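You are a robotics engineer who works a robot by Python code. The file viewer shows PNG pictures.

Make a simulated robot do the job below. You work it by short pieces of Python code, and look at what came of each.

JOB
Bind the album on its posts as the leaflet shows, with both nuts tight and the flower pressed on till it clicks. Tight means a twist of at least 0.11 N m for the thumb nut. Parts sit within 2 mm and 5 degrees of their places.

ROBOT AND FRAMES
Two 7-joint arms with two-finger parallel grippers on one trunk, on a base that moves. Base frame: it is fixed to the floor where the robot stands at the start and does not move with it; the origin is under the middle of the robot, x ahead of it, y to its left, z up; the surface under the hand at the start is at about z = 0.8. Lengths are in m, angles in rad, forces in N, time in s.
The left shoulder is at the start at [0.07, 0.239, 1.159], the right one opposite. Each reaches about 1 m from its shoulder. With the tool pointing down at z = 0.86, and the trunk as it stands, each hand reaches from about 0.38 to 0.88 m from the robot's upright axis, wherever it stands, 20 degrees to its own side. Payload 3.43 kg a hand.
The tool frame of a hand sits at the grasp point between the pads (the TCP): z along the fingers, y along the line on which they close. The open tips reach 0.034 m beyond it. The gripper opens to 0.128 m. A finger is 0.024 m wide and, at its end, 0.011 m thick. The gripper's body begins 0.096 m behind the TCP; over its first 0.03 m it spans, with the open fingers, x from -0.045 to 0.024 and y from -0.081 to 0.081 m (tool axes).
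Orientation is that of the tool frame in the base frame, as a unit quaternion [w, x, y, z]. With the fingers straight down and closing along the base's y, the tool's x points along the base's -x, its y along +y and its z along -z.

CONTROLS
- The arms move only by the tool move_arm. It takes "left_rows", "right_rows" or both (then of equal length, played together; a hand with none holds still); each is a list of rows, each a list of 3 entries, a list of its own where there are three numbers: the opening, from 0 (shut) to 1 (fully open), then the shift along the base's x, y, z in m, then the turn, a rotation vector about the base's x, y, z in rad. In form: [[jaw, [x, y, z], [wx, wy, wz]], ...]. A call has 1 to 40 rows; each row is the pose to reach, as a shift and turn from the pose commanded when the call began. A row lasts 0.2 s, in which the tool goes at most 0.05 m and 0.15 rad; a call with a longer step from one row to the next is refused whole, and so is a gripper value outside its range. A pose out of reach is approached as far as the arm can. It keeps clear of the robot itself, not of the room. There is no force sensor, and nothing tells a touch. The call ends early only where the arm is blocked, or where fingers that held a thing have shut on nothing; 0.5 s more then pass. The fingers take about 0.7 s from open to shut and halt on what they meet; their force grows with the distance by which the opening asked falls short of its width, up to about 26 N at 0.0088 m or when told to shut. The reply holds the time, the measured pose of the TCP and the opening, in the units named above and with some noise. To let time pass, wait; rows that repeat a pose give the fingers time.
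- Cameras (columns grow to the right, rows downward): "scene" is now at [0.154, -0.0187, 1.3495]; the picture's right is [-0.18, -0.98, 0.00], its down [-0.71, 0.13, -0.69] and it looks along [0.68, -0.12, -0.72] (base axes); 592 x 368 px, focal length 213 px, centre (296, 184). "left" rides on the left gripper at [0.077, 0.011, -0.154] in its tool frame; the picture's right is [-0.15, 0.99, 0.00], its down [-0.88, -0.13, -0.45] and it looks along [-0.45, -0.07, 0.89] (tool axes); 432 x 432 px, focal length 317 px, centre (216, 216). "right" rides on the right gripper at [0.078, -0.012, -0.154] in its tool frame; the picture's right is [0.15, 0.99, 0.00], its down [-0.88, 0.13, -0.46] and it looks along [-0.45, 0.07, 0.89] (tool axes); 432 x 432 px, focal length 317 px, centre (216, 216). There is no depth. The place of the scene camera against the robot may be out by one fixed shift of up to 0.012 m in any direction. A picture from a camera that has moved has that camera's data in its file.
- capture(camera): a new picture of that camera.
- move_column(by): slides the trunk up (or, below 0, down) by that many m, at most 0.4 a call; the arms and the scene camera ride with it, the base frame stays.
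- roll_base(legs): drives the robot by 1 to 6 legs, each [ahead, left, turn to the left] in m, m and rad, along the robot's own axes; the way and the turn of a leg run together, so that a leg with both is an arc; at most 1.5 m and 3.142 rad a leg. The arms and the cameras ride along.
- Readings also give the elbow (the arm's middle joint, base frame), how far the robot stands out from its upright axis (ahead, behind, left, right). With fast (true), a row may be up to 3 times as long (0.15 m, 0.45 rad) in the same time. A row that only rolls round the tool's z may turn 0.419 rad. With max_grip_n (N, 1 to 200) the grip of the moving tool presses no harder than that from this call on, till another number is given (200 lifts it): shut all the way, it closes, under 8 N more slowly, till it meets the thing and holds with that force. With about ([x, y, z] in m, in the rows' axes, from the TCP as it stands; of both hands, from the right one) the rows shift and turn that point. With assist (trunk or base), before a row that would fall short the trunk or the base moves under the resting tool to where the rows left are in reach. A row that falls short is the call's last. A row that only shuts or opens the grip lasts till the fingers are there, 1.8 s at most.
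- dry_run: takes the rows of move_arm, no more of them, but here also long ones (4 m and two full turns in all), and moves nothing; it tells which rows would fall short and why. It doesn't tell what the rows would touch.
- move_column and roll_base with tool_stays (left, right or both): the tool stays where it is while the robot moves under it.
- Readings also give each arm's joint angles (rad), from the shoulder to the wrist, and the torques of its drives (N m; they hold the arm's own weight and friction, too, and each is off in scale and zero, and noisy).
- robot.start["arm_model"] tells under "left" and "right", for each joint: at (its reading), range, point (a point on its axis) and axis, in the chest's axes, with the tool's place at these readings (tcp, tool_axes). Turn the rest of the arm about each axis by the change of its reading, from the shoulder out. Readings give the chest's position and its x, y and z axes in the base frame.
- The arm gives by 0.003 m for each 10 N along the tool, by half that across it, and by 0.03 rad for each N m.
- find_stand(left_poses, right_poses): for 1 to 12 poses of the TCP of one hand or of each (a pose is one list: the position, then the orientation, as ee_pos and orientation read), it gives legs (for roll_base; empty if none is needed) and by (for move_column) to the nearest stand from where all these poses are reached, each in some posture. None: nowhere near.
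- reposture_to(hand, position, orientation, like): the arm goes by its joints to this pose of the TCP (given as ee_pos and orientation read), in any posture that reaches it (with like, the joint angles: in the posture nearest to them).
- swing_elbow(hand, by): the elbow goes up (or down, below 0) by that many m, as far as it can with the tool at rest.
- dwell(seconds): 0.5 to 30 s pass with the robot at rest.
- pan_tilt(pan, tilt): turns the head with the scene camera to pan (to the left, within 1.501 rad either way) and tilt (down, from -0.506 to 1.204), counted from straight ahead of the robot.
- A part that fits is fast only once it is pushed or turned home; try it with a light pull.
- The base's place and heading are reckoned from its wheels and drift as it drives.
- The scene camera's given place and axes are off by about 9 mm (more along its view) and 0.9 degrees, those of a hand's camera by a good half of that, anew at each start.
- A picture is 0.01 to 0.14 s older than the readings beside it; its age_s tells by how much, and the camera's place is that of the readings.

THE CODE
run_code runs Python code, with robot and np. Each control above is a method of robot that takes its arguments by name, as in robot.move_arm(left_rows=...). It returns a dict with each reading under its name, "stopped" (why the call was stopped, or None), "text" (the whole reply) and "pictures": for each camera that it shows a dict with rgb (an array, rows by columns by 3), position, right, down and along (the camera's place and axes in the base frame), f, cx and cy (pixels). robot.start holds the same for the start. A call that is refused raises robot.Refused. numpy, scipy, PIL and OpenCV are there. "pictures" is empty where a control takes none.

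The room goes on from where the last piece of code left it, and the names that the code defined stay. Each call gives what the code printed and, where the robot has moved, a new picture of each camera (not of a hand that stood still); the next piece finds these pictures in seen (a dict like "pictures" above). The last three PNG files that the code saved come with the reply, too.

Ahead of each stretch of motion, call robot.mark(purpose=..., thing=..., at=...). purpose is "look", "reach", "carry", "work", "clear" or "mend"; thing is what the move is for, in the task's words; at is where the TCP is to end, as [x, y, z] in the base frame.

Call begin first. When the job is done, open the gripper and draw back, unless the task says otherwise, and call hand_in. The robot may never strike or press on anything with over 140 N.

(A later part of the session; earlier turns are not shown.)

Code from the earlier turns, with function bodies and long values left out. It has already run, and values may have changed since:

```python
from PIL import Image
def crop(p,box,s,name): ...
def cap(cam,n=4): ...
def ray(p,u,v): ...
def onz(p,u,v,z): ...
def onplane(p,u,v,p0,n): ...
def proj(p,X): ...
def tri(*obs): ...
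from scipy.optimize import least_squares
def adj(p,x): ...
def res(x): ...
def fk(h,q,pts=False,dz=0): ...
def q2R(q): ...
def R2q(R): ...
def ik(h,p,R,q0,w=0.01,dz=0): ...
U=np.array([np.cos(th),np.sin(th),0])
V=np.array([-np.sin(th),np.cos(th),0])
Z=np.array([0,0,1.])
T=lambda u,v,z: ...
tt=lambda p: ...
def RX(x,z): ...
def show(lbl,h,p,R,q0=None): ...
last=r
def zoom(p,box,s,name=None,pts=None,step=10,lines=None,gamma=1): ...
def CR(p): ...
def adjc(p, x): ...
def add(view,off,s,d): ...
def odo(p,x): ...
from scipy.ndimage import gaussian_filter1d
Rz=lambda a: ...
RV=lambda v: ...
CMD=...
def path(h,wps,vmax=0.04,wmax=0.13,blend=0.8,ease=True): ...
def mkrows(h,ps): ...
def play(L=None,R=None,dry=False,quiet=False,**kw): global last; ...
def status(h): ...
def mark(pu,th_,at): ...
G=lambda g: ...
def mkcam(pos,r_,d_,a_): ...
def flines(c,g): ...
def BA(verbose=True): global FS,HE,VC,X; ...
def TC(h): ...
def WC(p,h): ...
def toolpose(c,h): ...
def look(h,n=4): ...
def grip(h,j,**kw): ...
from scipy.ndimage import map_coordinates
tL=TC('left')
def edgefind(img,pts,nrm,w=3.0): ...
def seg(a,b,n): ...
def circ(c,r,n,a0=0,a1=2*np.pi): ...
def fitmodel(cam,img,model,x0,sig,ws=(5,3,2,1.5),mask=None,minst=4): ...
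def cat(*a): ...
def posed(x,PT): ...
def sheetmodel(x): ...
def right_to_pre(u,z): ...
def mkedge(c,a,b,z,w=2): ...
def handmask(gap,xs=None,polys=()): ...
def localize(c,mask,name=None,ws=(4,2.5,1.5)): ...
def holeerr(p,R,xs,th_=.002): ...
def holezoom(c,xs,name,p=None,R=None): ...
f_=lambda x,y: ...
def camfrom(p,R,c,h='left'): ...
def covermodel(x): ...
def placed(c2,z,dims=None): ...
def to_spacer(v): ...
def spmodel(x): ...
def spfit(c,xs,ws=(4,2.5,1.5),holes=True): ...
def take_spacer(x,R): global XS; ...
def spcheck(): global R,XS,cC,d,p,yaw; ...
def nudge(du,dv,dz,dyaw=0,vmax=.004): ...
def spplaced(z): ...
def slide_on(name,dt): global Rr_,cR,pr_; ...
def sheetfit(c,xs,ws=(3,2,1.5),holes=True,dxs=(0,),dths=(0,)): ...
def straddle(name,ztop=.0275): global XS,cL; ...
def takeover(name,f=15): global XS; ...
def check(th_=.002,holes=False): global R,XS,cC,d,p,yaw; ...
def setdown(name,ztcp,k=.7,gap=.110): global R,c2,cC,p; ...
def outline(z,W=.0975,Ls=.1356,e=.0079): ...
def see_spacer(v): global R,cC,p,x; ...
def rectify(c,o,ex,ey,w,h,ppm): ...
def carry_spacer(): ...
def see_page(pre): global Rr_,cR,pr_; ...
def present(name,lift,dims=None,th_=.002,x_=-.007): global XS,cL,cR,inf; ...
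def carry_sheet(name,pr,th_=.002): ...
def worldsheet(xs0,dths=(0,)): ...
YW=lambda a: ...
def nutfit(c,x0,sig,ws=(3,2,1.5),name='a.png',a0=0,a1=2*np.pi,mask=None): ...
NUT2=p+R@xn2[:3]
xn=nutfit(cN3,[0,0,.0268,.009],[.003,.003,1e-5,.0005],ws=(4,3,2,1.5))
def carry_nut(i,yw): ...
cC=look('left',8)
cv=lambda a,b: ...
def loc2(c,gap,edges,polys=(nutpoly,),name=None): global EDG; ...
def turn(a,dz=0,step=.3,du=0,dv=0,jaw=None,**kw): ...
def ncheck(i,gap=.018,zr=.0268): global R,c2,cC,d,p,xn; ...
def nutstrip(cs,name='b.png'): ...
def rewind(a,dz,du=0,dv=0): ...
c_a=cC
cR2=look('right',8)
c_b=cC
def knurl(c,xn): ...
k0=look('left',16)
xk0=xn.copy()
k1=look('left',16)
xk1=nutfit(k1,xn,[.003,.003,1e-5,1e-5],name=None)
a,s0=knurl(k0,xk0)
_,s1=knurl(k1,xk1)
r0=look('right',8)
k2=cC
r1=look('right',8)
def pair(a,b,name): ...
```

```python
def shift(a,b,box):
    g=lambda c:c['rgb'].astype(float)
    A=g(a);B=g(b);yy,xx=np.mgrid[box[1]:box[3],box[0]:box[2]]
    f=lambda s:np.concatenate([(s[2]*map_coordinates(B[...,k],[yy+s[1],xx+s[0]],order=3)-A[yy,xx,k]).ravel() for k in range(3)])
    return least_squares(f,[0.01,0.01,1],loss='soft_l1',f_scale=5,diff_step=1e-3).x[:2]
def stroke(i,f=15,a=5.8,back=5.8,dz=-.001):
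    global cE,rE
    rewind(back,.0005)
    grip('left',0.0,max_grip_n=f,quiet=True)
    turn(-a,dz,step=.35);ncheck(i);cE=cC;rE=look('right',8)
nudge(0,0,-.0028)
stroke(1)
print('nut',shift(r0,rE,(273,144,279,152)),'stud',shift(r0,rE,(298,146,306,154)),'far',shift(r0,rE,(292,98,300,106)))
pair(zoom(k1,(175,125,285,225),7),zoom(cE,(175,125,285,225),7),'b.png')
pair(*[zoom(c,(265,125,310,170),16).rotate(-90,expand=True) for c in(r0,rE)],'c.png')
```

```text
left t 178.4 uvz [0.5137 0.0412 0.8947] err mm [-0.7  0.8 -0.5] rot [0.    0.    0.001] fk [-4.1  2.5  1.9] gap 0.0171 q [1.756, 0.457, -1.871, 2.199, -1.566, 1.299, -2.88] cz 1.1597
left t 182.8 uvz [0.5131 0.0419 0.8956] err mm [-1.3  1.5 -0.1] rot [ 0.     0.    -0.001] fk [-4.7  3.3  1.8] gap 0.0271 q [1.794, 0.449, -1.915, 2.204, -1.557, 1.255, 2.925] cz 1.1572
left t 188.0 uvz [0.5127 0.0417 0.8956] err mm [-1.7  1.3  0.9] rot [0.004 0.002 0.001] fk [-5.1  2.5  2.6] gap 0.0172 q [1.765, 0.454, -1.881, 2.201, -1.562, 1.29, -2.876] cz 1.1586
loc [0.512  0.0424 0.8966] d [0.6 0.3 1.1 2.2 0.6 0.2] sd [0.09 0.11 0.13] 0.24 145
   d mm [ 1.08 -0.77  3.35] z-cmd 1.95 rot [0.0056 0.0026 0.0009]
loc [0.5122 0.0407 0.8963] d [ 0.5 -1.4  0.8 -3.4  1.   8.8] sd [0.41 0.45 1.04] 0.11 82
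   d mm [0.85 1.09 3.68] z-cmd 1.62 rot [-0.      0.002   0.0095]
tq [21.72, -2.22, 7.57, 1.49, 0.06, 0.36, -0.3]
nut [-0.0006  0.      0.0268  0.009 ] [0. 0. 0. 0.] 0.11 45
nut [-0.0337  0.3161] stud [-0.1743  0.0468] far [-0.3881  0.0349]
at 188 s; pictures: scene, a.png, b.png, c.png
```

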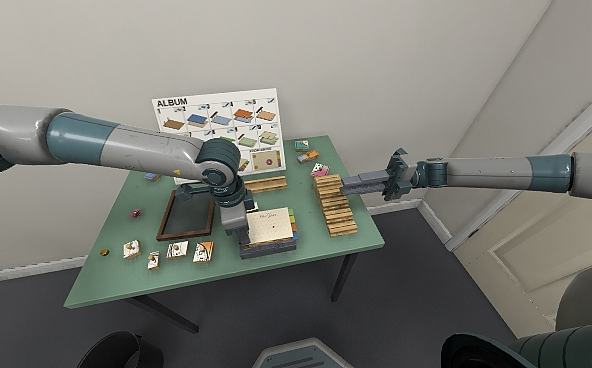

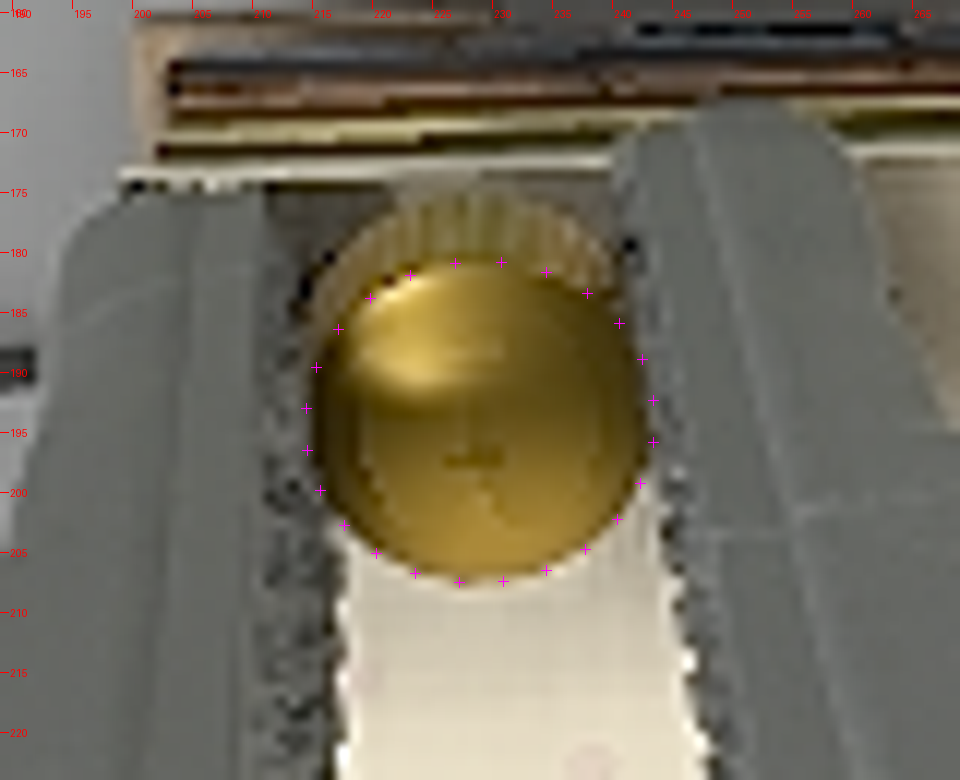

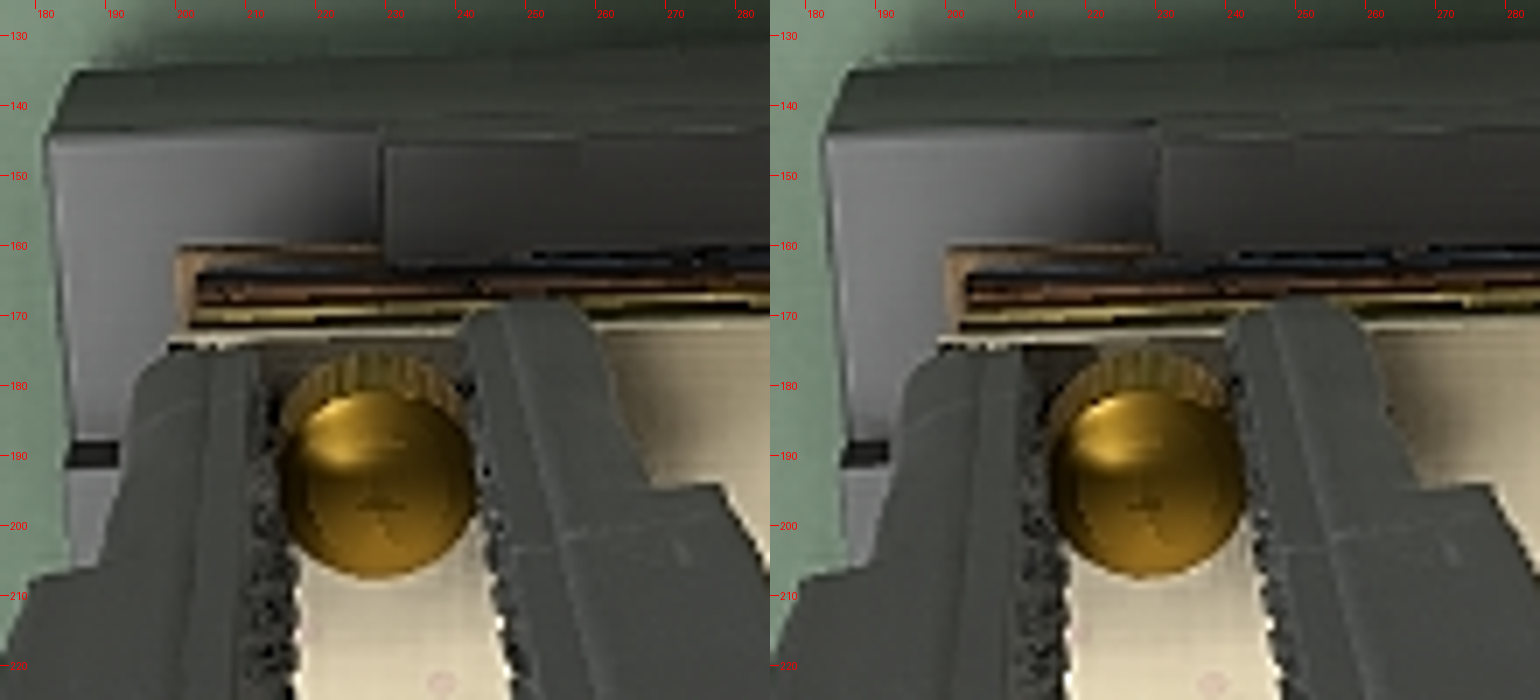

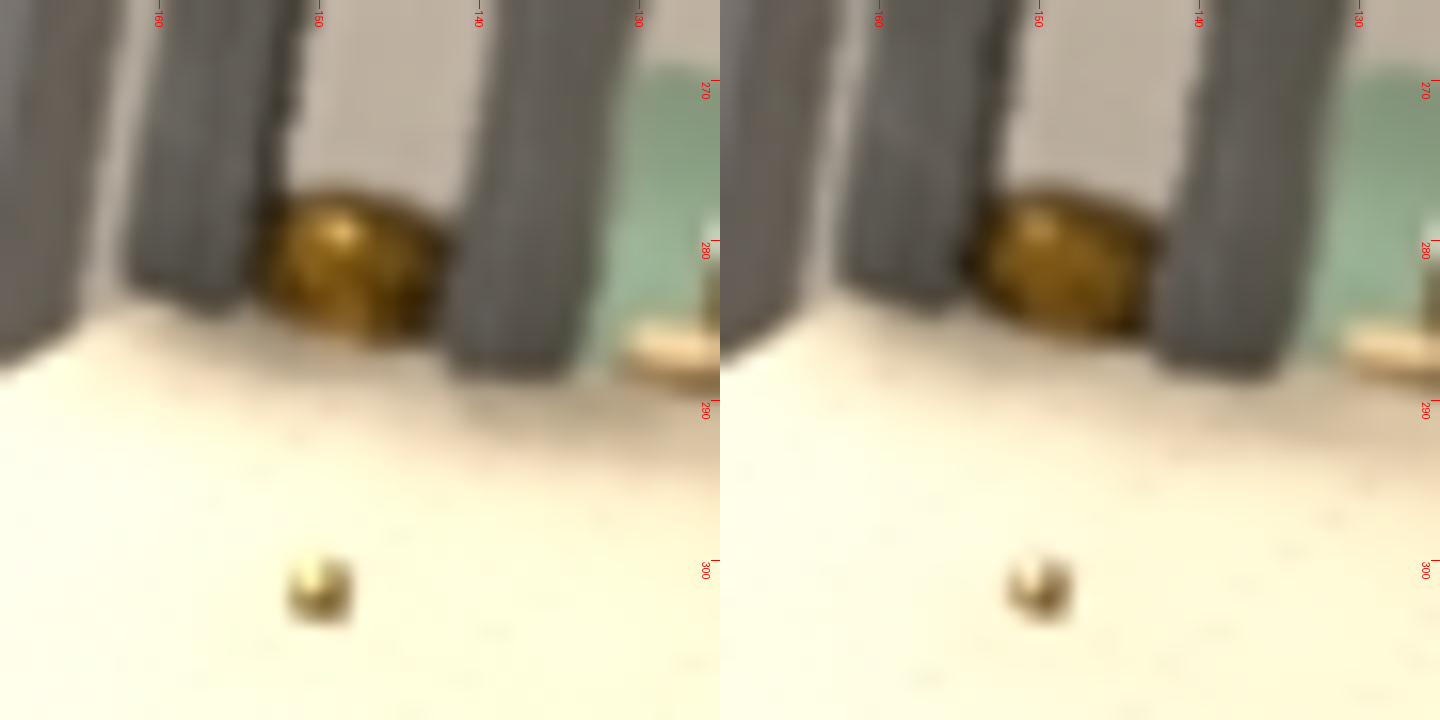

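```python
def report(c0,r0,i=1):
    bx=[(285,98,291,106),(273,144,279,152)][i];ob=[(273,144,279,152),(292,98,300,106)][i]
    print('nut',shift(r0,rE,bx),'stud',shift(r0,rE,(298,146,306,154)),'other',shift(r0,rE,ob),'bg',shift(r0,rE,(277,106,290,116)))
    pair(zoom(c0,(195,150,265,215),11),zoom(cE,(195,150,265,215),11),'b.png')
    box=[(272,80,317,125),(265,125,310,170)][i]
    pair(*[zoom(c,box,16).rotate(-90,expand=True) for c in(r0,rE)],'c.png')
c0,r0=cE,rE
stroke(1,dz=-.0012);report(c0,r0)
```

```text
left t 192.3 uvz [0.513  0.0421 0.8954] err mm [-1.4  1.7  0.2] rot [0.    0.    0.001] fk [-4.7  3.   0.7] gap 0.0271 q [1.784, 0.45, -1.908, 2.201, -1.559, 1.262, 2.922] cz 1.1599
left t 197.5 uvz [0.5127 0.0406 0.8942] err mm [-1.7  0.2  0.2] rot [ 0.003 -0.002  0.002] fk [-5.7  2.9  2. ] gap 0.017 q [1.759, 0.456, -1.878, 2.203, -1.567, 1.293, -2.873] cz 1.1585
loc [0.5126 0.0421 0.8961] d [-0.5 -0.4  1.3  7.6  1.7  1.2] sd [0.09 0.11 0.13] 0.29 155
   d mm [ 0.44 -0.68  3.88] z-cmd 2.11 rot [0.0109 0.002  0.0053]
loc [0.5125 0.0411 0.895 ] d [-0.8 -1.3  0.2 -3.5  1.4  9.6] sd [0.42 0.46 1.04] 0.15 75
   d mm [0.5  0.71 4.95] z-cmd 1.05 rot [-0.     -0.0004  0.0137]
tq [21.29, -1.7, 7.93, 2.01, -0.19, 0.47, -0.27]
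nut [-0.001   0.      0.0268  0.009 ] [0. 0. 0. 0.] 0.15 48
nut [ 1.116  -0.4684] stud [0.195  0.0337] other [0.2678 0.005 ] bg [-0.0173  0.0076]
at 197 s; pictures: scene, a.png, b.png, c.png
```

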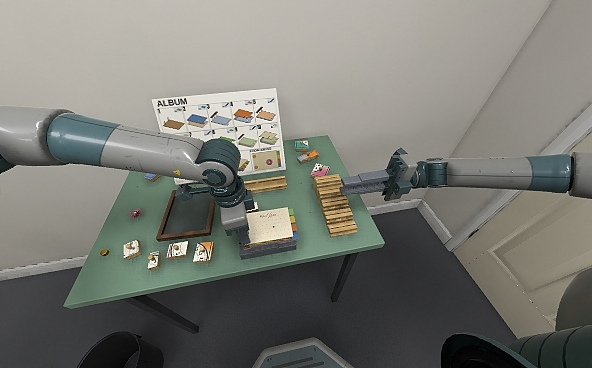

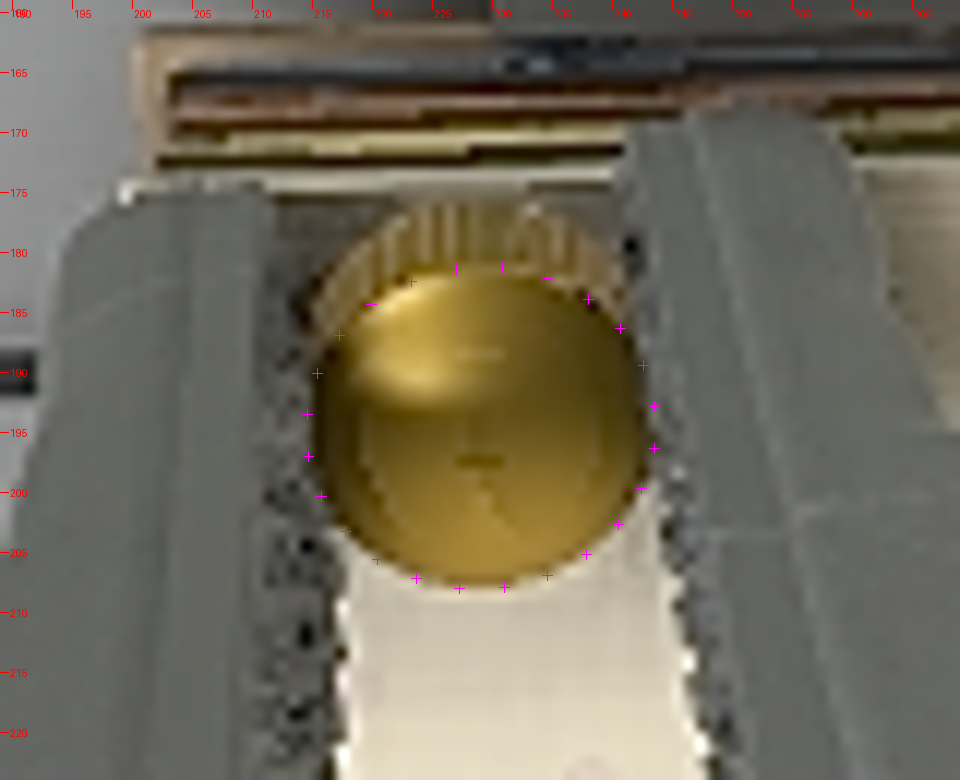

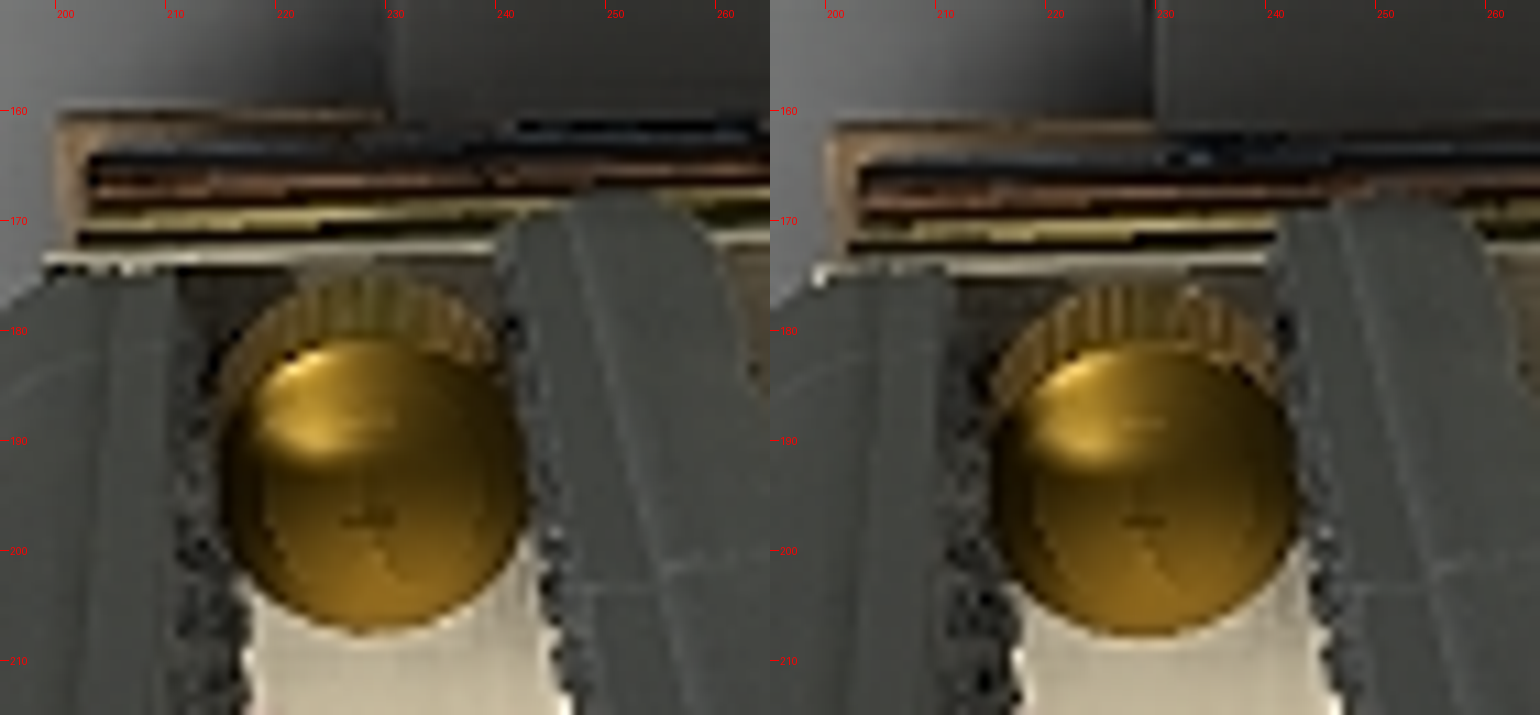

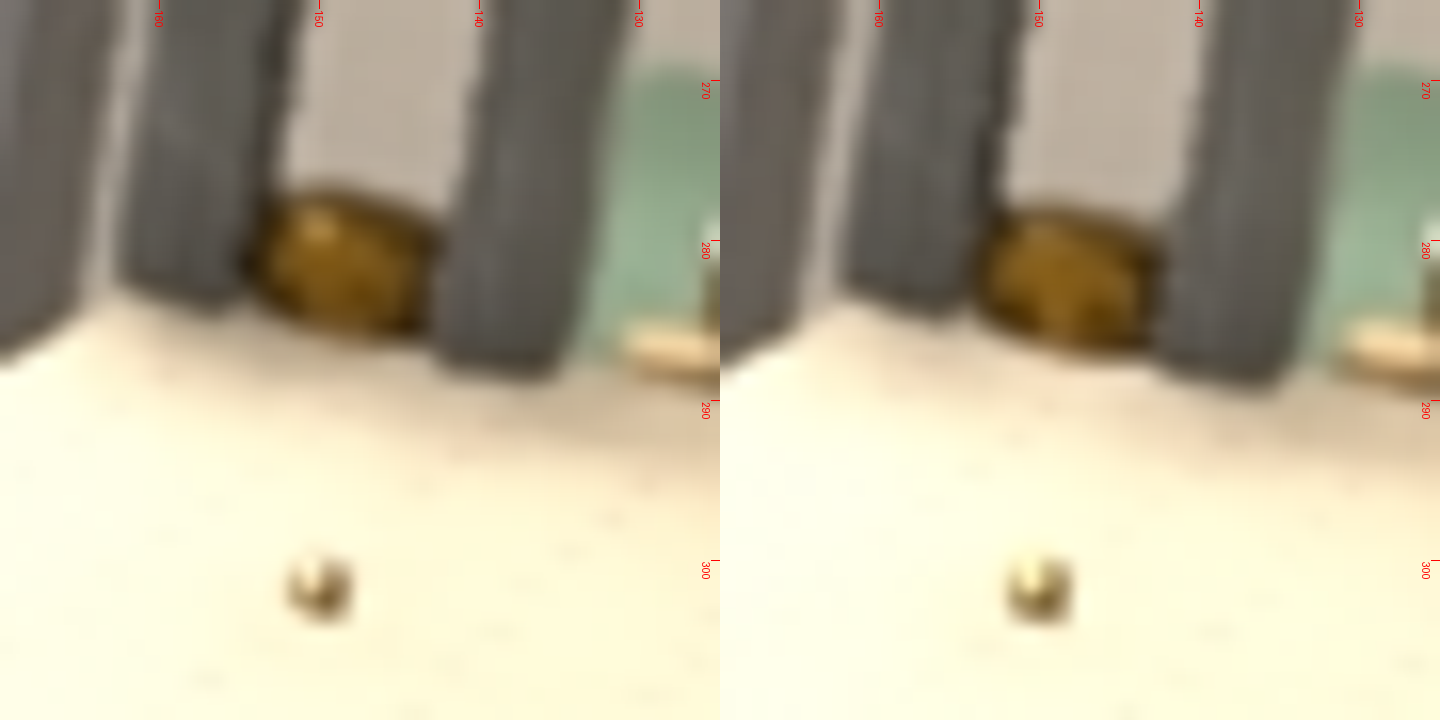

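```python
c0,r0=cE,rE
rewind(5.8,.0008);grip('left',0.0,max_grip_n=15);print(last['left_joint torques'])
for k in range(4):
    turn(-1.45,-.00025,step=.35);tq=last['left_joint torques'];print(tq)
    if tq[6]<-.39: break
ncheck(1);cE=cC;rE=look('right',8);report(c0,r0)
```

```text
left t 201.8 uvz [0.5129 0.0401 0.8941] err mm [-1.5 -0.3 -0.7] rot [-0.001  0.004 -0.001] fk [-4.5  2.8  2. ] gap 0.0269 q [1.792, 0.449, -1.915, 2.201, -1.555, 1.253, 2.92] cz 1.1587
left t 203.0 uvz [0.513  0.0402 0.8942] err mm [-1.4 -0.2 -0.6] rot [-0.001  0.004 -0.003] fk [-4.1  2.6  1.6] gap 0.0174 q [1.791, 0.447, -1.915, 2.197, -1.552, 1.255, 2.916] cz 1.1587
[20.76, -3.28, 7.65, 0.94, -0.07, 0.26, -0.25]
left t 204.7 uvz [0.512  0.0417 0.8957] err mm [-2.4  1.3  1.1] rot [0.002 0.004 0.003] fk [-5.2  2.1  2.9] gap 0.0174 q [1.789, 0.447, -1.909, 2.199, -1.55, 1.26, 1.473] cz 1.1582
[21.01, -2.41, 8.28, 0.83, -0.12, -0.15, -0.27]
left t 206.5 uvz [0.5131 0.0405 0.8946] err mm [-1.3  0.1  0.3] rot [0.003 0.    0.002] fk [-4.6  2.3  2.6] gap 0.0171 q [1.775, 0.449, -1.894, 2.199, -1.559, 1.279, 0.026] cz 1.1583
[20.83, -1.71, 6.9, 2.29, 0.22, 0.52, -0.23]
left t 208.3 uvz [0.5142 0.0411 0.8928] err mm [-0.2  0.7 -1.3] rot [0.002 0.002 0.005] fk [-4.8  2.5  2.3] gap 0.0174 q [1.77, 0.452, -1.89, 2.199, -1.56, 1.281, -1.426] cz 1.1594
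[20.04, -3.4, 7.6, 1.46, -0.09, -0.11, -0.31]
left t 210.0 uvz [0.5129 0.0392 0.894 ] err mm [-1.5 -1.2  0.2] rot [ 0.003 -0.002  0.001] fk [-4.3  2.2  1.3] gap 0.0173 q [1.761, 0.452, -1.883, 2.199, -1.569, 1.29, -2.873] cz 1.1596
[21.5, -1.75, 7.18, 1.14, 0.0, 0.5, -0.27]
loc [0.5131 0.0415 0.8951] d [-1.3  0.9  1.5  7.9 -0.8  3.1] sd [0.09 0.11 0.13] 0.31 169
   d mm [-0.17 -0.08  4.89] z-cmd 1.3 rot [ 0.0112 -0.0017  0.0045]
loc [0.5139 0.0397 0.8937] d [-0.9 -1.   0.1 -3.3  2.7 13.7] sd [0.42 0.45 1.04] 0.11 82
   d mm [-0.91  2.12  6.26] z-cmd -0.06 rot [-0.0005 -0.0003  0.0151]
tq [21.5, -1.75, 7.18, 1.14, 0.0, 0.5, -0.27]
nut [0.0003 0.     0.0268 0.009 ] [0. 0. 0. 0.] 0.2 45
nut [ 0.189  -0.3954] stud [0.0307 0.167 ] other [0.1712 0.0058] bg [-0.0229 -0.0602]
at 210 s; pictures: scene, a.png, b.png, c.png
```

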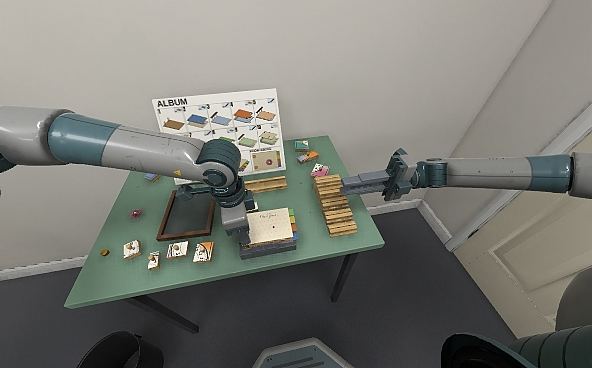

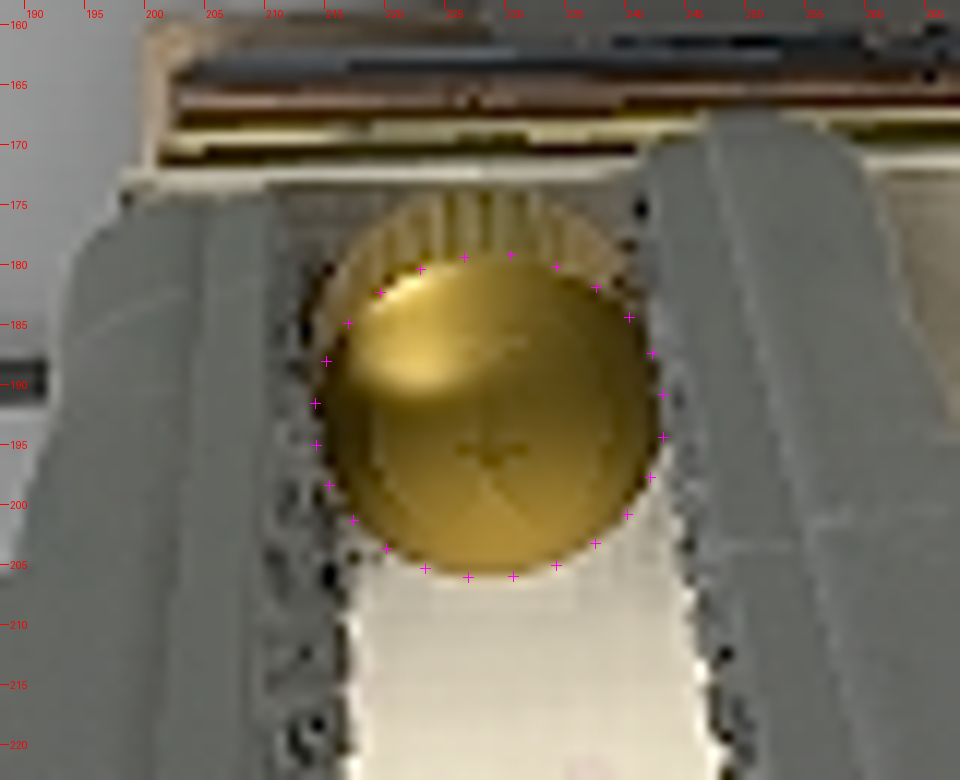

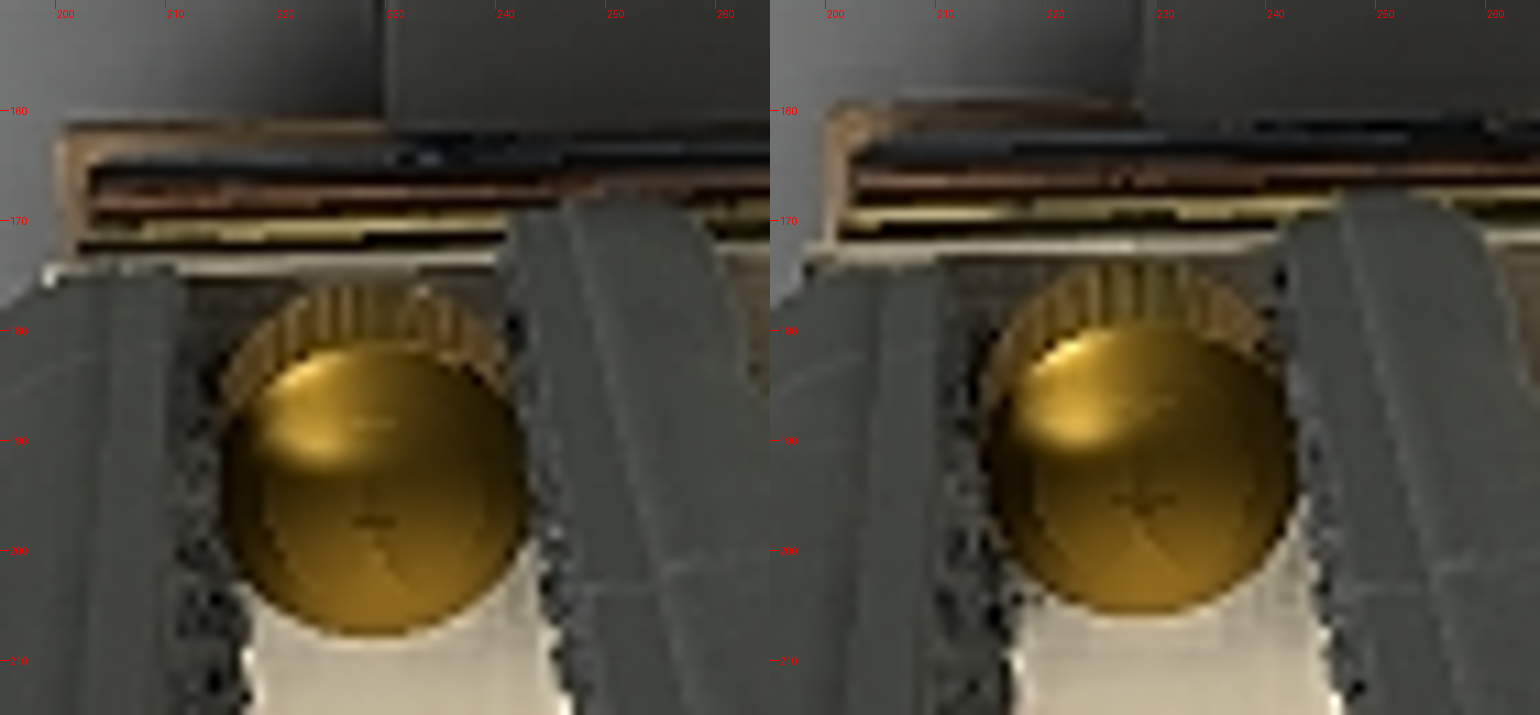

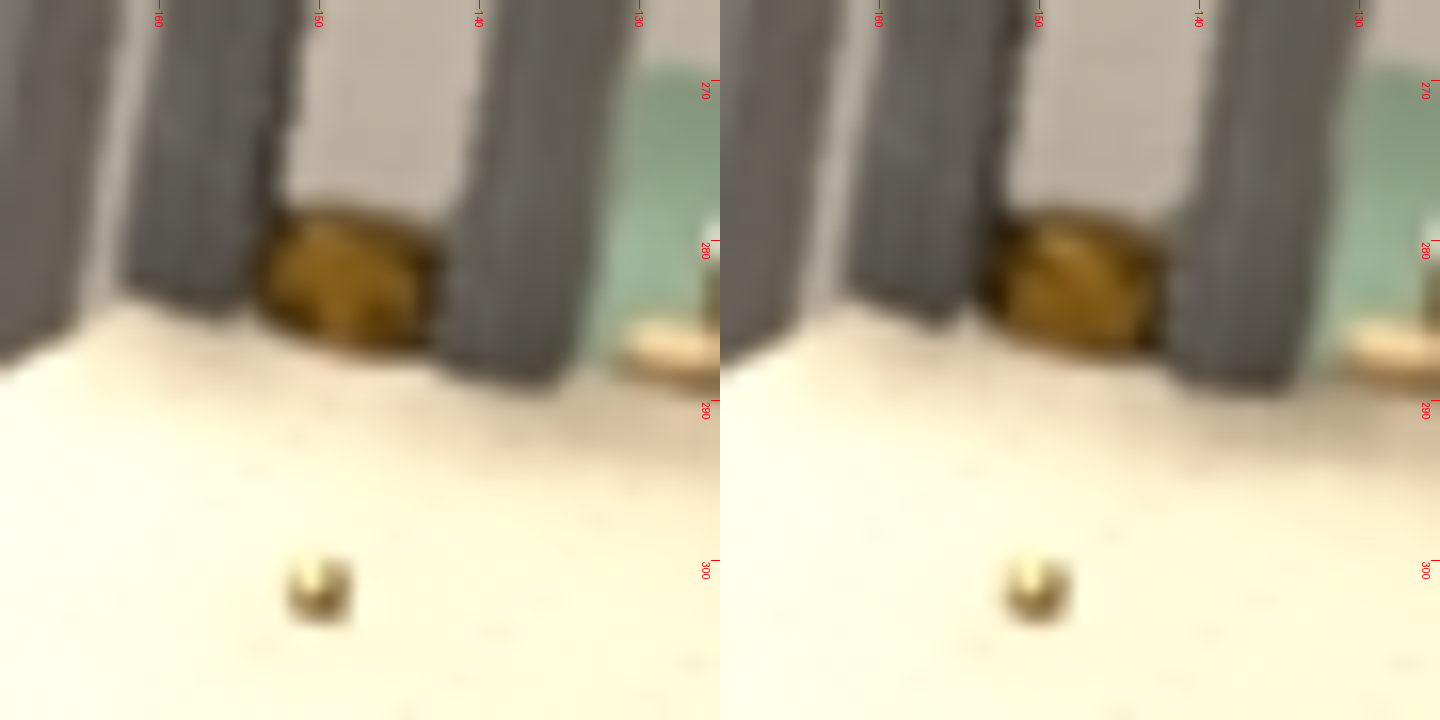

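```python
def sliptest(a_,**kw):
    global k0,k1
    k0=look('left',16);xk0=nutfit(k0,xn,[.003,.003,1e-5,1e-5],name=None);q0=last['left_joint angles'][6]
    play(L=[(CMD['left'][0],Rz(a_)@CMD['left'][1],0.0)],**kw);print(last['left_joint torques'],'dq7',last['left_joint angles'][6]-q0)
    k1=look('left',16);xk1=nutfit(k1,xn,[.003,.003,1e-5,1e-5],name=None)
    a,s0=knurl(k0,xk0);_,s1=knurl(k1,xk1);print('corr',np.corrcoef(s0,s1)[0,1])
    for s in(s0,s1):
        ns=np.arange(15,70);F=np.array([(s*np.exp(-1j*n*a)).mean() for n in ns]);i=np.argmax(abs(F));print(ns[i],abs(F[i]).round(3),'phase30',np.angle(F[15]).round(2))
    pair(zoom(k0,(205,165,253,212),15,gamma=.7),zoom(k1,(205,165,253,212),15,gamma=.7),'b.png')
sliptest(-.06)
```

```text
nut [0.0004 0.     0.0268 0.009 ] [0. 0. 0. 0.] 0.15 44
left t 210.7 uvz [0.5128 0.0397 0.8939] err mm [-1.6 -0.7  0.1] rot [ 0.003 -0.005  0.007] fk [-4.7  2.2  1.2] gap 0.0174 q [1.759, 0.454, -1.881, 2.201, -1.571, 1.29, -2.925] cz 1.1597
[19.74, -2.09, 6.14, 2.9, 0.3, 0.49, -0.31] dq7 -0.0519999999999996
nut [-0.0001  0.      0.0268  0.009 ] [0. 0. 0. 0.] 0.2 45
corr -0.10241443756146595
31 0.061 phase30 -1.49
32 0.073 phase30 0.62
at 211 s; pictures: scene, left, b.png
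```

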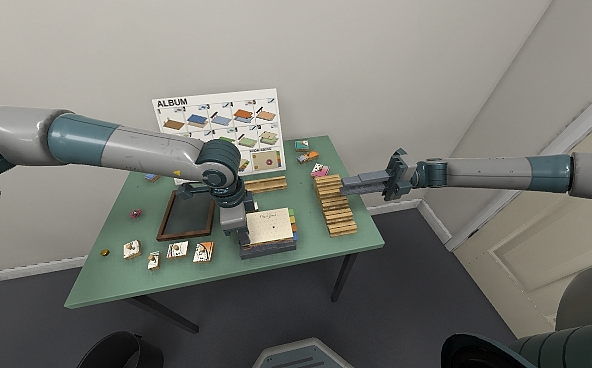

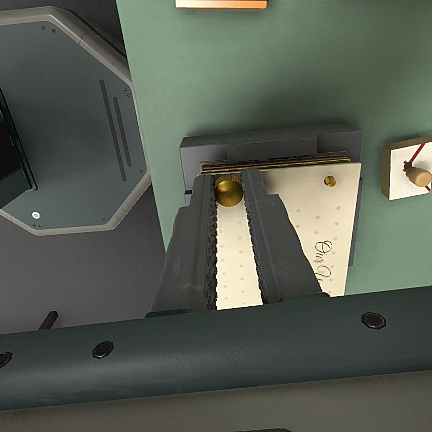

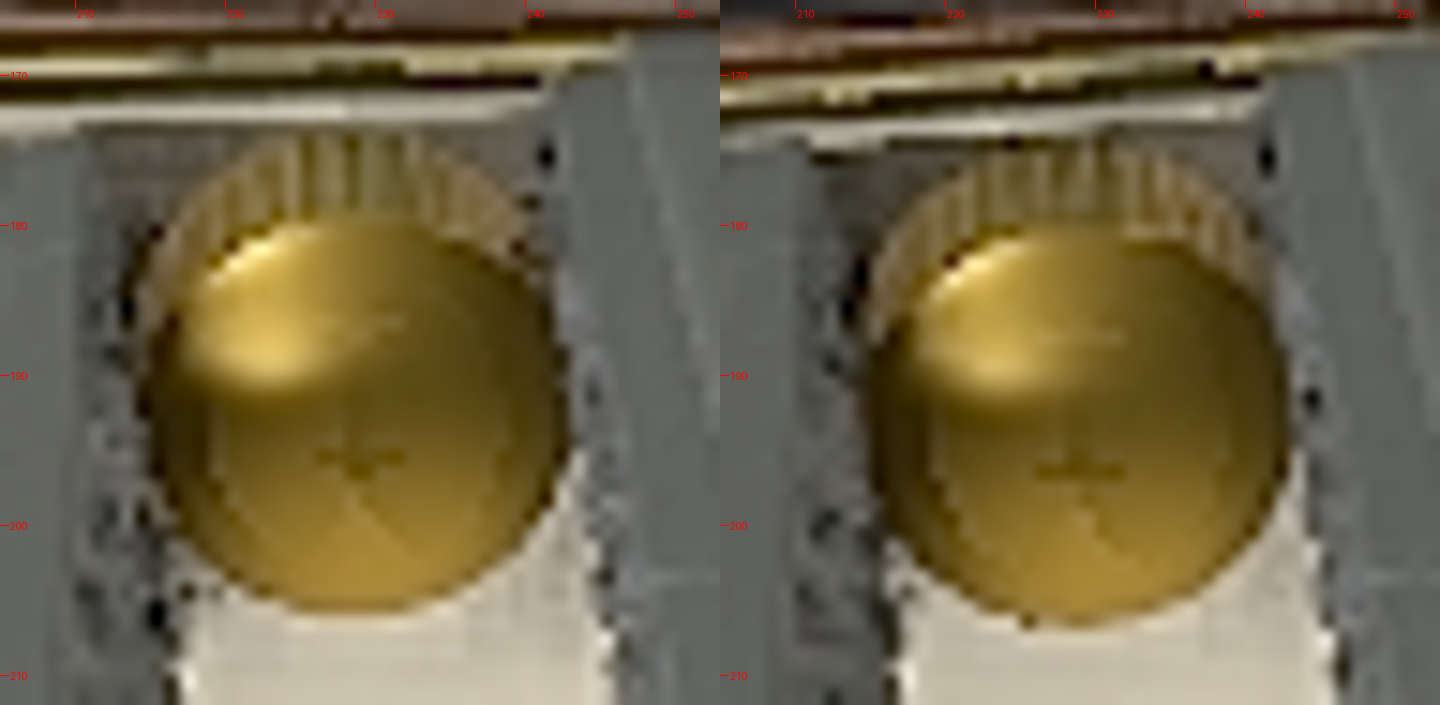

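```python
rewind(1.5,.0006);grip('left',0.0,max_grip_n=200);print(last['left_joint torques'])
turn(-1.3,0,step=.2);print(last['left_joint torques']);ncheck(1)
sliptest(-.06)
```

```text
left t 212.9 uvz [0.5124 0.0395 0.8929] err mm [-2.  -0.9 -1.5] rot [ 0.006  0.004 -0.001] fk [-5.2  1.9  2.8] gap 0.0271 q [1.77, 0.449, -1.887, 2.196, -1.553, 1.286, -1.442] cz 1.1587
left t 213.5 uvz [0.5134 0.0397 0.8938] err mm [-1.  -0.7 -0.6] rot [ 0.006 -0.001  0.001] fk [-4.8  1.8  2.8] gap 0.0172 q [1.77, 0.449, -1.887, 2.199, -1.56, 1.286, -1.435] cz 1.1588
[20.67, -2.0, 7.6, 1.18, -0.23, -0.12, -0.21]
left t 215.7 uvz [0.5137 0.0416 0.8934] err mm [-0.7  1.2 -1. ] rot [-0.001 -0.002  0.002] fk [-4.4  2.8  2.7] gap 0.0172 q [1.766, 0.456, -1.883, 2.201, -1.564, 1.286, -2.733] cz 1.1592
[21.85, -3.06, 6.94, 1.31, -0.06, 0.72, -0.41]
loc [0.5135 0.0417 0.8964] d [0.3 0.5 2.  8.9 3.4 6.9] sd [0.1  0.08 0.11] 0.23 168
   d mm [-0.4  -0.19  3.65] z-cmd 1.95 rot [0.008  0.0034 0.0105]
loc [0.5139 0.0403 0.8949] d [ 0.5 -0.9  0.6 -1.8  3.1 12.6] sd [0.46 0.45 1.02] 0.18 67
   d mm [-0.89  1.54  5.11] z-cmd 0.49 rot [-0.0025  0.0011  0.0162]
tq [21.85, -3.06, 6.94, 1.31, -0.06, 0.72, -0.41]
nut [0.0004 0.     0.0268 0.009 ] [0. 0. 0. 0.] 0.24 46
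nut [0.0004 0.     0.0268 0.009 ] [0. 0. 0. 0.] 0.25 46
left t 216.4 uvz [0.5137 0.0418 0.8934] err mm [-0.7  1.4 -1. ] rot [ 0.002 -0.001  0.007] fk [-4.   2.6  2.9] gap 0.0172 q [1.765, 0.456, -1.881, 2.199, -1.562, 1.288, -2.793] cz 1.1577
[19.93, -2.0, 7.17, 1.29, -0.13, 0.64, -0.36] dq7 -0.06000000000000005
nut [ 0.0002 -0.      0.0268  0.009 ] [0. 0. 0. 0.] 0.18 47
corr -0.4431078411463183
31 0.061 phase30 0.97
27 0.046 phase30 2.96
at 216 s; pictures: scene, left, a.png, b.png
```

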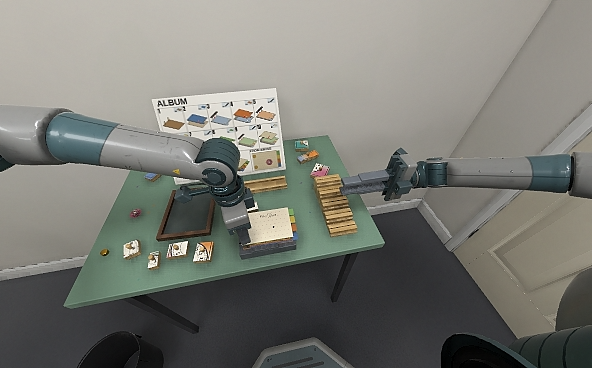

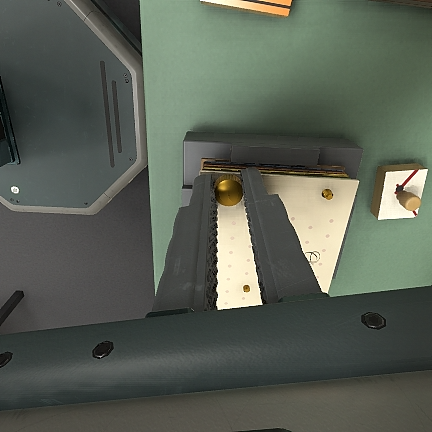

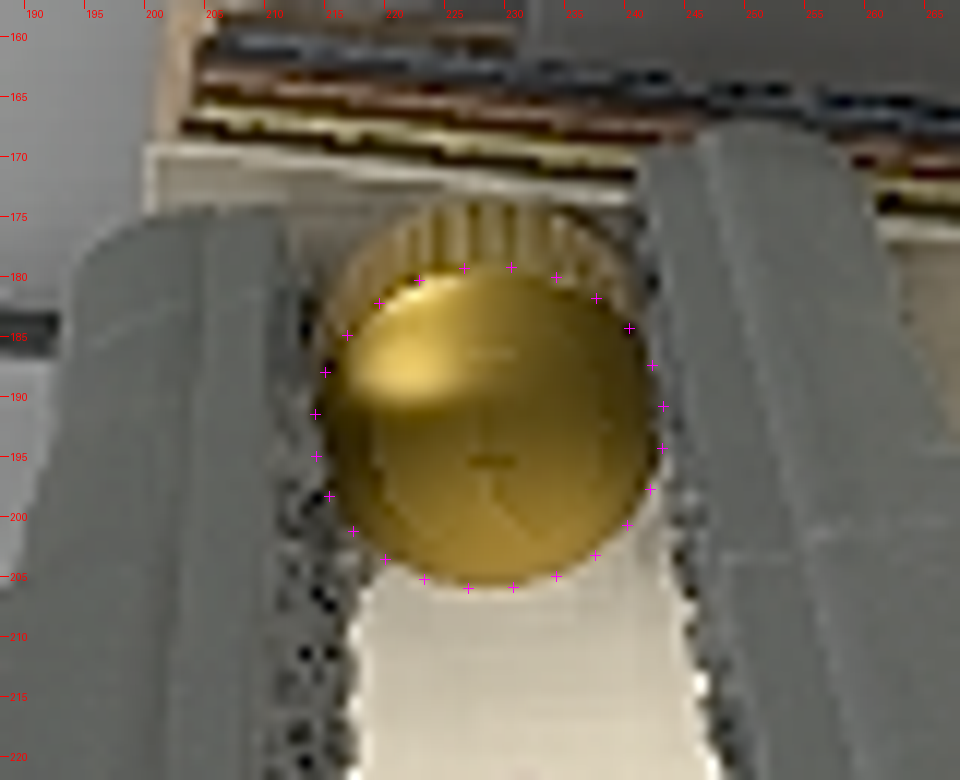

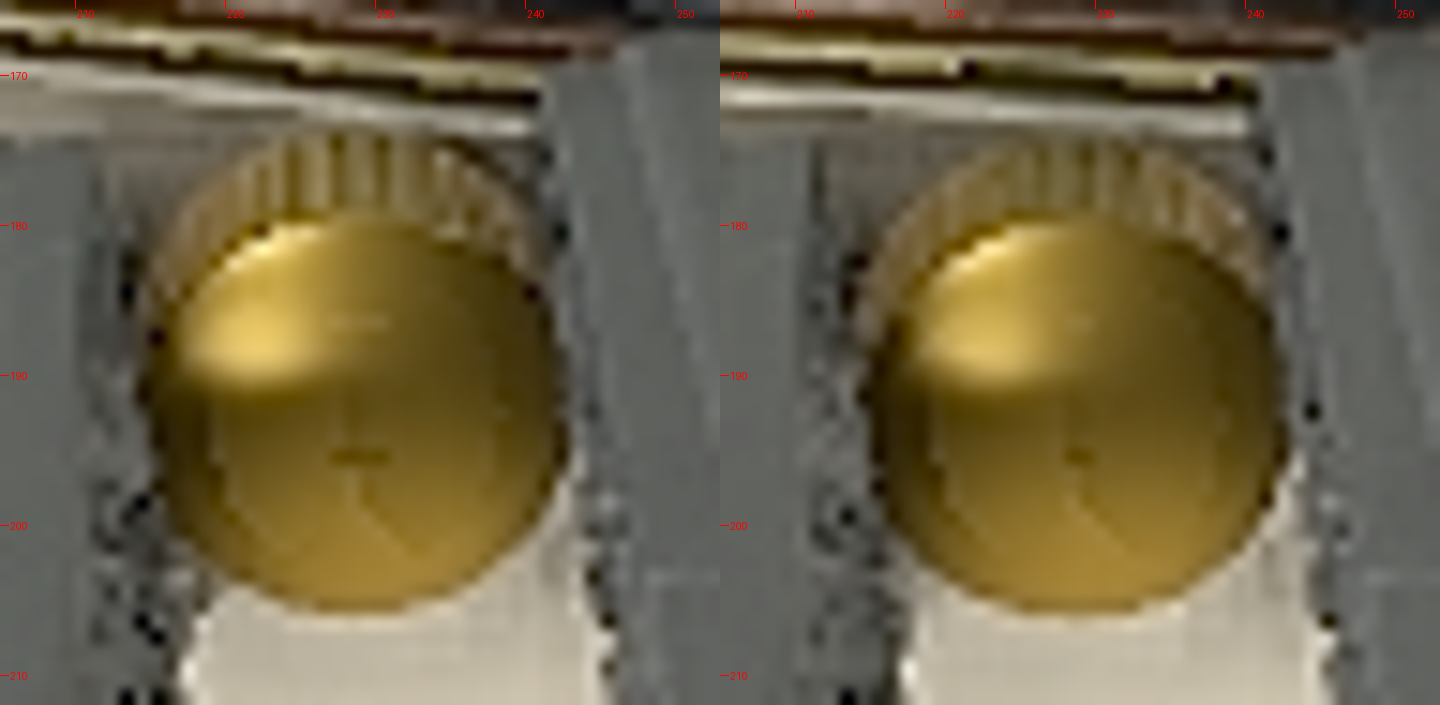

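```python
import inspect
print(tt(CMD['left'][0]), CMD['left'][2])
print(last['text'][:1500])
```

```text
[0.5144 0.0404 0.8944] 0.0
time: 216.4
left_ee_pos: [0.5123, -0.056, 0.8934]
left_orientation: [0.0, 0.704, 0.71, 0.001]
left_finger_gap: 0.0172
left_joint angles: [1.765, 0.456, -1.881, 2.199, -1.562, 1.288, -2.793]
left_joint torques: [19.93, -2.0, 7.17, 1.29, -0.13, 0.64, -0.36]
left_elbow: [0.5858, 0.2619, 1.2232]
right_ee_pos: [0.483, -0.3593, 0.9769]
right_orientation: [-0.704, 0.704, -0.07, 0.067]
right_finger_gap: 0.0221
right_joint angles: [1.597, 1.225, -2.128, 1.908, 0.216, 0.953, -0.632]
right_joint torques: [14.16, -0.16, 10.0, -0.9, 0.86, 0.64, 0.02]
right_elbow: [0.1653, -0.7104, 1.1448]
left joints allow a turn about the tool's z of: [0.175, -5.76]
trunk travel left (down, up): [-0.639, 0.301]
robot x, y, heading: [0.0518, -0.0405, -0.195]
stands out: [0.585, 0.299, 0.473, 0.715]
chest position: [0.0561, -0.0445, 1.1577]
chest axes: [[0.9809, -0.1945, -0.0034], [0.1945, 0.9809, 0.0014], [0.0031, -0.002, 1.0]]
head pan, tilt: [-0.18, 0.805]
at 216 s; pictures: none, as the robot has not moved
```

```python
print(tt(NUT2))
p0=CMD['left'][0];PH=T(.580,.450,.858)
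wp=[(p0+Z*.05,None,G(.04)),(p0+Z*.06+V*.06,YW(-2.3),None),(p0+Z*.06+V*.2+U*.03,YW(-.6),None),(PH+Z*.07-V*.02,YW(1.4),None),(PH,None,None)]
CMDs=list(CMD['left']);CMD['left'][2]=G(.028)
ps=path('left',wp,vmax=.036,wmax=.33);play(L=ps,dry=True)
CMD['left']=CMDs
```

```text
[0.58   0.4503 0.8088]
19 rows left hand would fall short: row 13 (row 13: joint 7 at its end (1 is at the shoulder); short by 0.017 m and 3.438 rad; another posture of the arm reaches the last pose; with assist the robot looks for a place from which the rows are in reach)
at 216 s; pictures: scene
```

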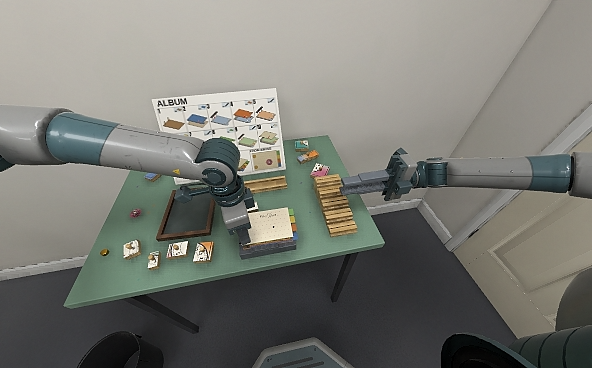

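```python
for r in mkrows('left',ps): print(np.round(r[1],3),np.round(r[2],3))
```

```text
[0.    0.    0.011] [0. 0. 0.]
[0.    0.002 0.04 ] [0.    0.    0.026]
[0.004 0.022 0.054] [0.    0.    0.247]
[0.01  0.05  0.058] [0.    0.    0.558]
[0.019 0.076 0.06 ] [0.   0.   0.87]
[0.029 0.1   0.06 ] [0.    0.    1.185]
[0.039 0.125 0.06 ] [0.    0.    1.497]
[0.049 0.149 0.06 ] [0.   0.   1.81]
[0.06  0.173 0.06 ] [0.    0.    2.122]
[0.07  0.199 0.059] [0.    0.    2.437]
[0.081 0.227 0.055] [0.    0.    2.749]
[0.092 0.255 0.051] [0.    0.    3.062]
[0.103 0.283 0.046] [-0.    -0.    -2.909]
[0.115 0.311 0.042] [-0.    -0.    -2.594]
[0.126 0.339 0.038] [-0.    -0.    -2.282]
[0.136 0.365 0.031] [-0.    -0.    -2.006]
[0.14  0.378 0.005] [-0.    -0.    -1.934]
[ 0.141  0.387 -0.025] [-0.    -0.    -1.933]
[ 0.142  0.39  -0.036] [-0.    -0.    -1.933]
at 216 s; pictures: none, as the robot has not moved
```

```python
def dryu(h,ps):
    rows=mkrows(h,ps);prev=np.zeros(3)
    for r in rows:
        w=np.array(r[2]);n=np.linalg.norm(w)
        if n>1e-6:
            alt=w*(1-2*np.pi/n)
            if np.linalg.norm(alt-prev)<np.linalg.norm(w-prev): w=alt
        r[2]=[float(x) for x in w];prev=w
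    r=robot.dry_run(**{h+'_rows':rows});print(len(rows),r['text']);return r
r=dryu('left',ps)
if 'fall short' not in r['text'] or 'no row' in r['text']:
    mark('clear','thumb nut',p0+Z*.05)
    grip('left',G(.028),quiet=True)
    mark('reach','thumb nut',PH)
    play(L=path('left',wp,vmax=.036,wmax=.33))
    cN=look('left',6)
    zoom(cN,(166,110,296,230),7,'a.png',step=10,gamma=.7)
```

```text
19 every row is in reach
Traceback (most recent call last):
  File "code103", line 15, in <module>
    play(L=path('left',wp,vmax=.036,wmax=.33))
    ~~~~^^^^^^^^^^^^^^^^^^^^^^^^^^^^^^^^^^^^^^
  File "code11", line 44, in play
    r=robot.move_arm(**a,**kw);last=r
Refused: row 3 steps farther than a row can; nothing moved
at 217 s; pictures: scene, left
```

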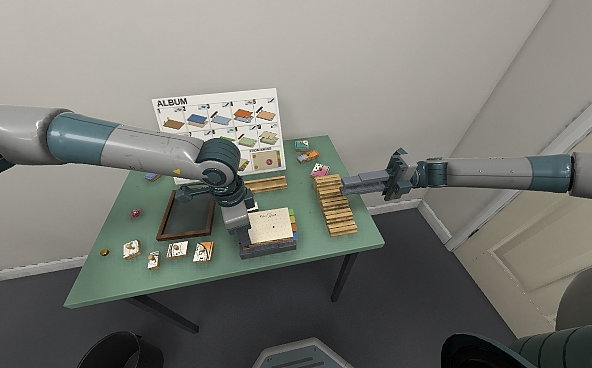

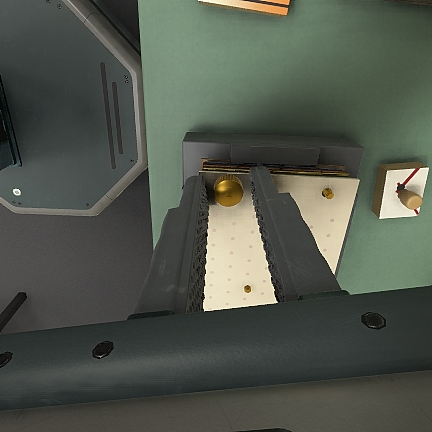

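```python
p0=CMD['left'][0];PH=T(.5812,.449,.858)
wp=[(p0+Z*.04,None,G(.034)),(p0+Z*.055+V*.06,YW(-2.4),None),(PH+Z*.08-V*.03,YW(-.2),None),(PH,YW(0),None)]
ps=path('left',wp,vmax=.036,wmax=.142);r=dryu('left',ps)
if 'every row' in r['text']:
    mark('reach','thumb nut',PH)
    play(L=ps)
    cN=look('left',6)
    zoom(cN,(166,110,296,230),7,'a.png',step=10,gamma=.7)
```

```text
25 every row is in reach
left t 223.4 uvz [0.5818 0.4493 0.8568] err mm [ 0.6  0.3 -1.2] rot [0.001 0.004 0.   ] fk [-1.9  1.1  2.1] gap 0.034 q [1.873, 1.246, -2.131, 1.869, -1.557, 1.283, -0.97] cz 1.1589
at 223 s; pictures: scene, left, a.png
```

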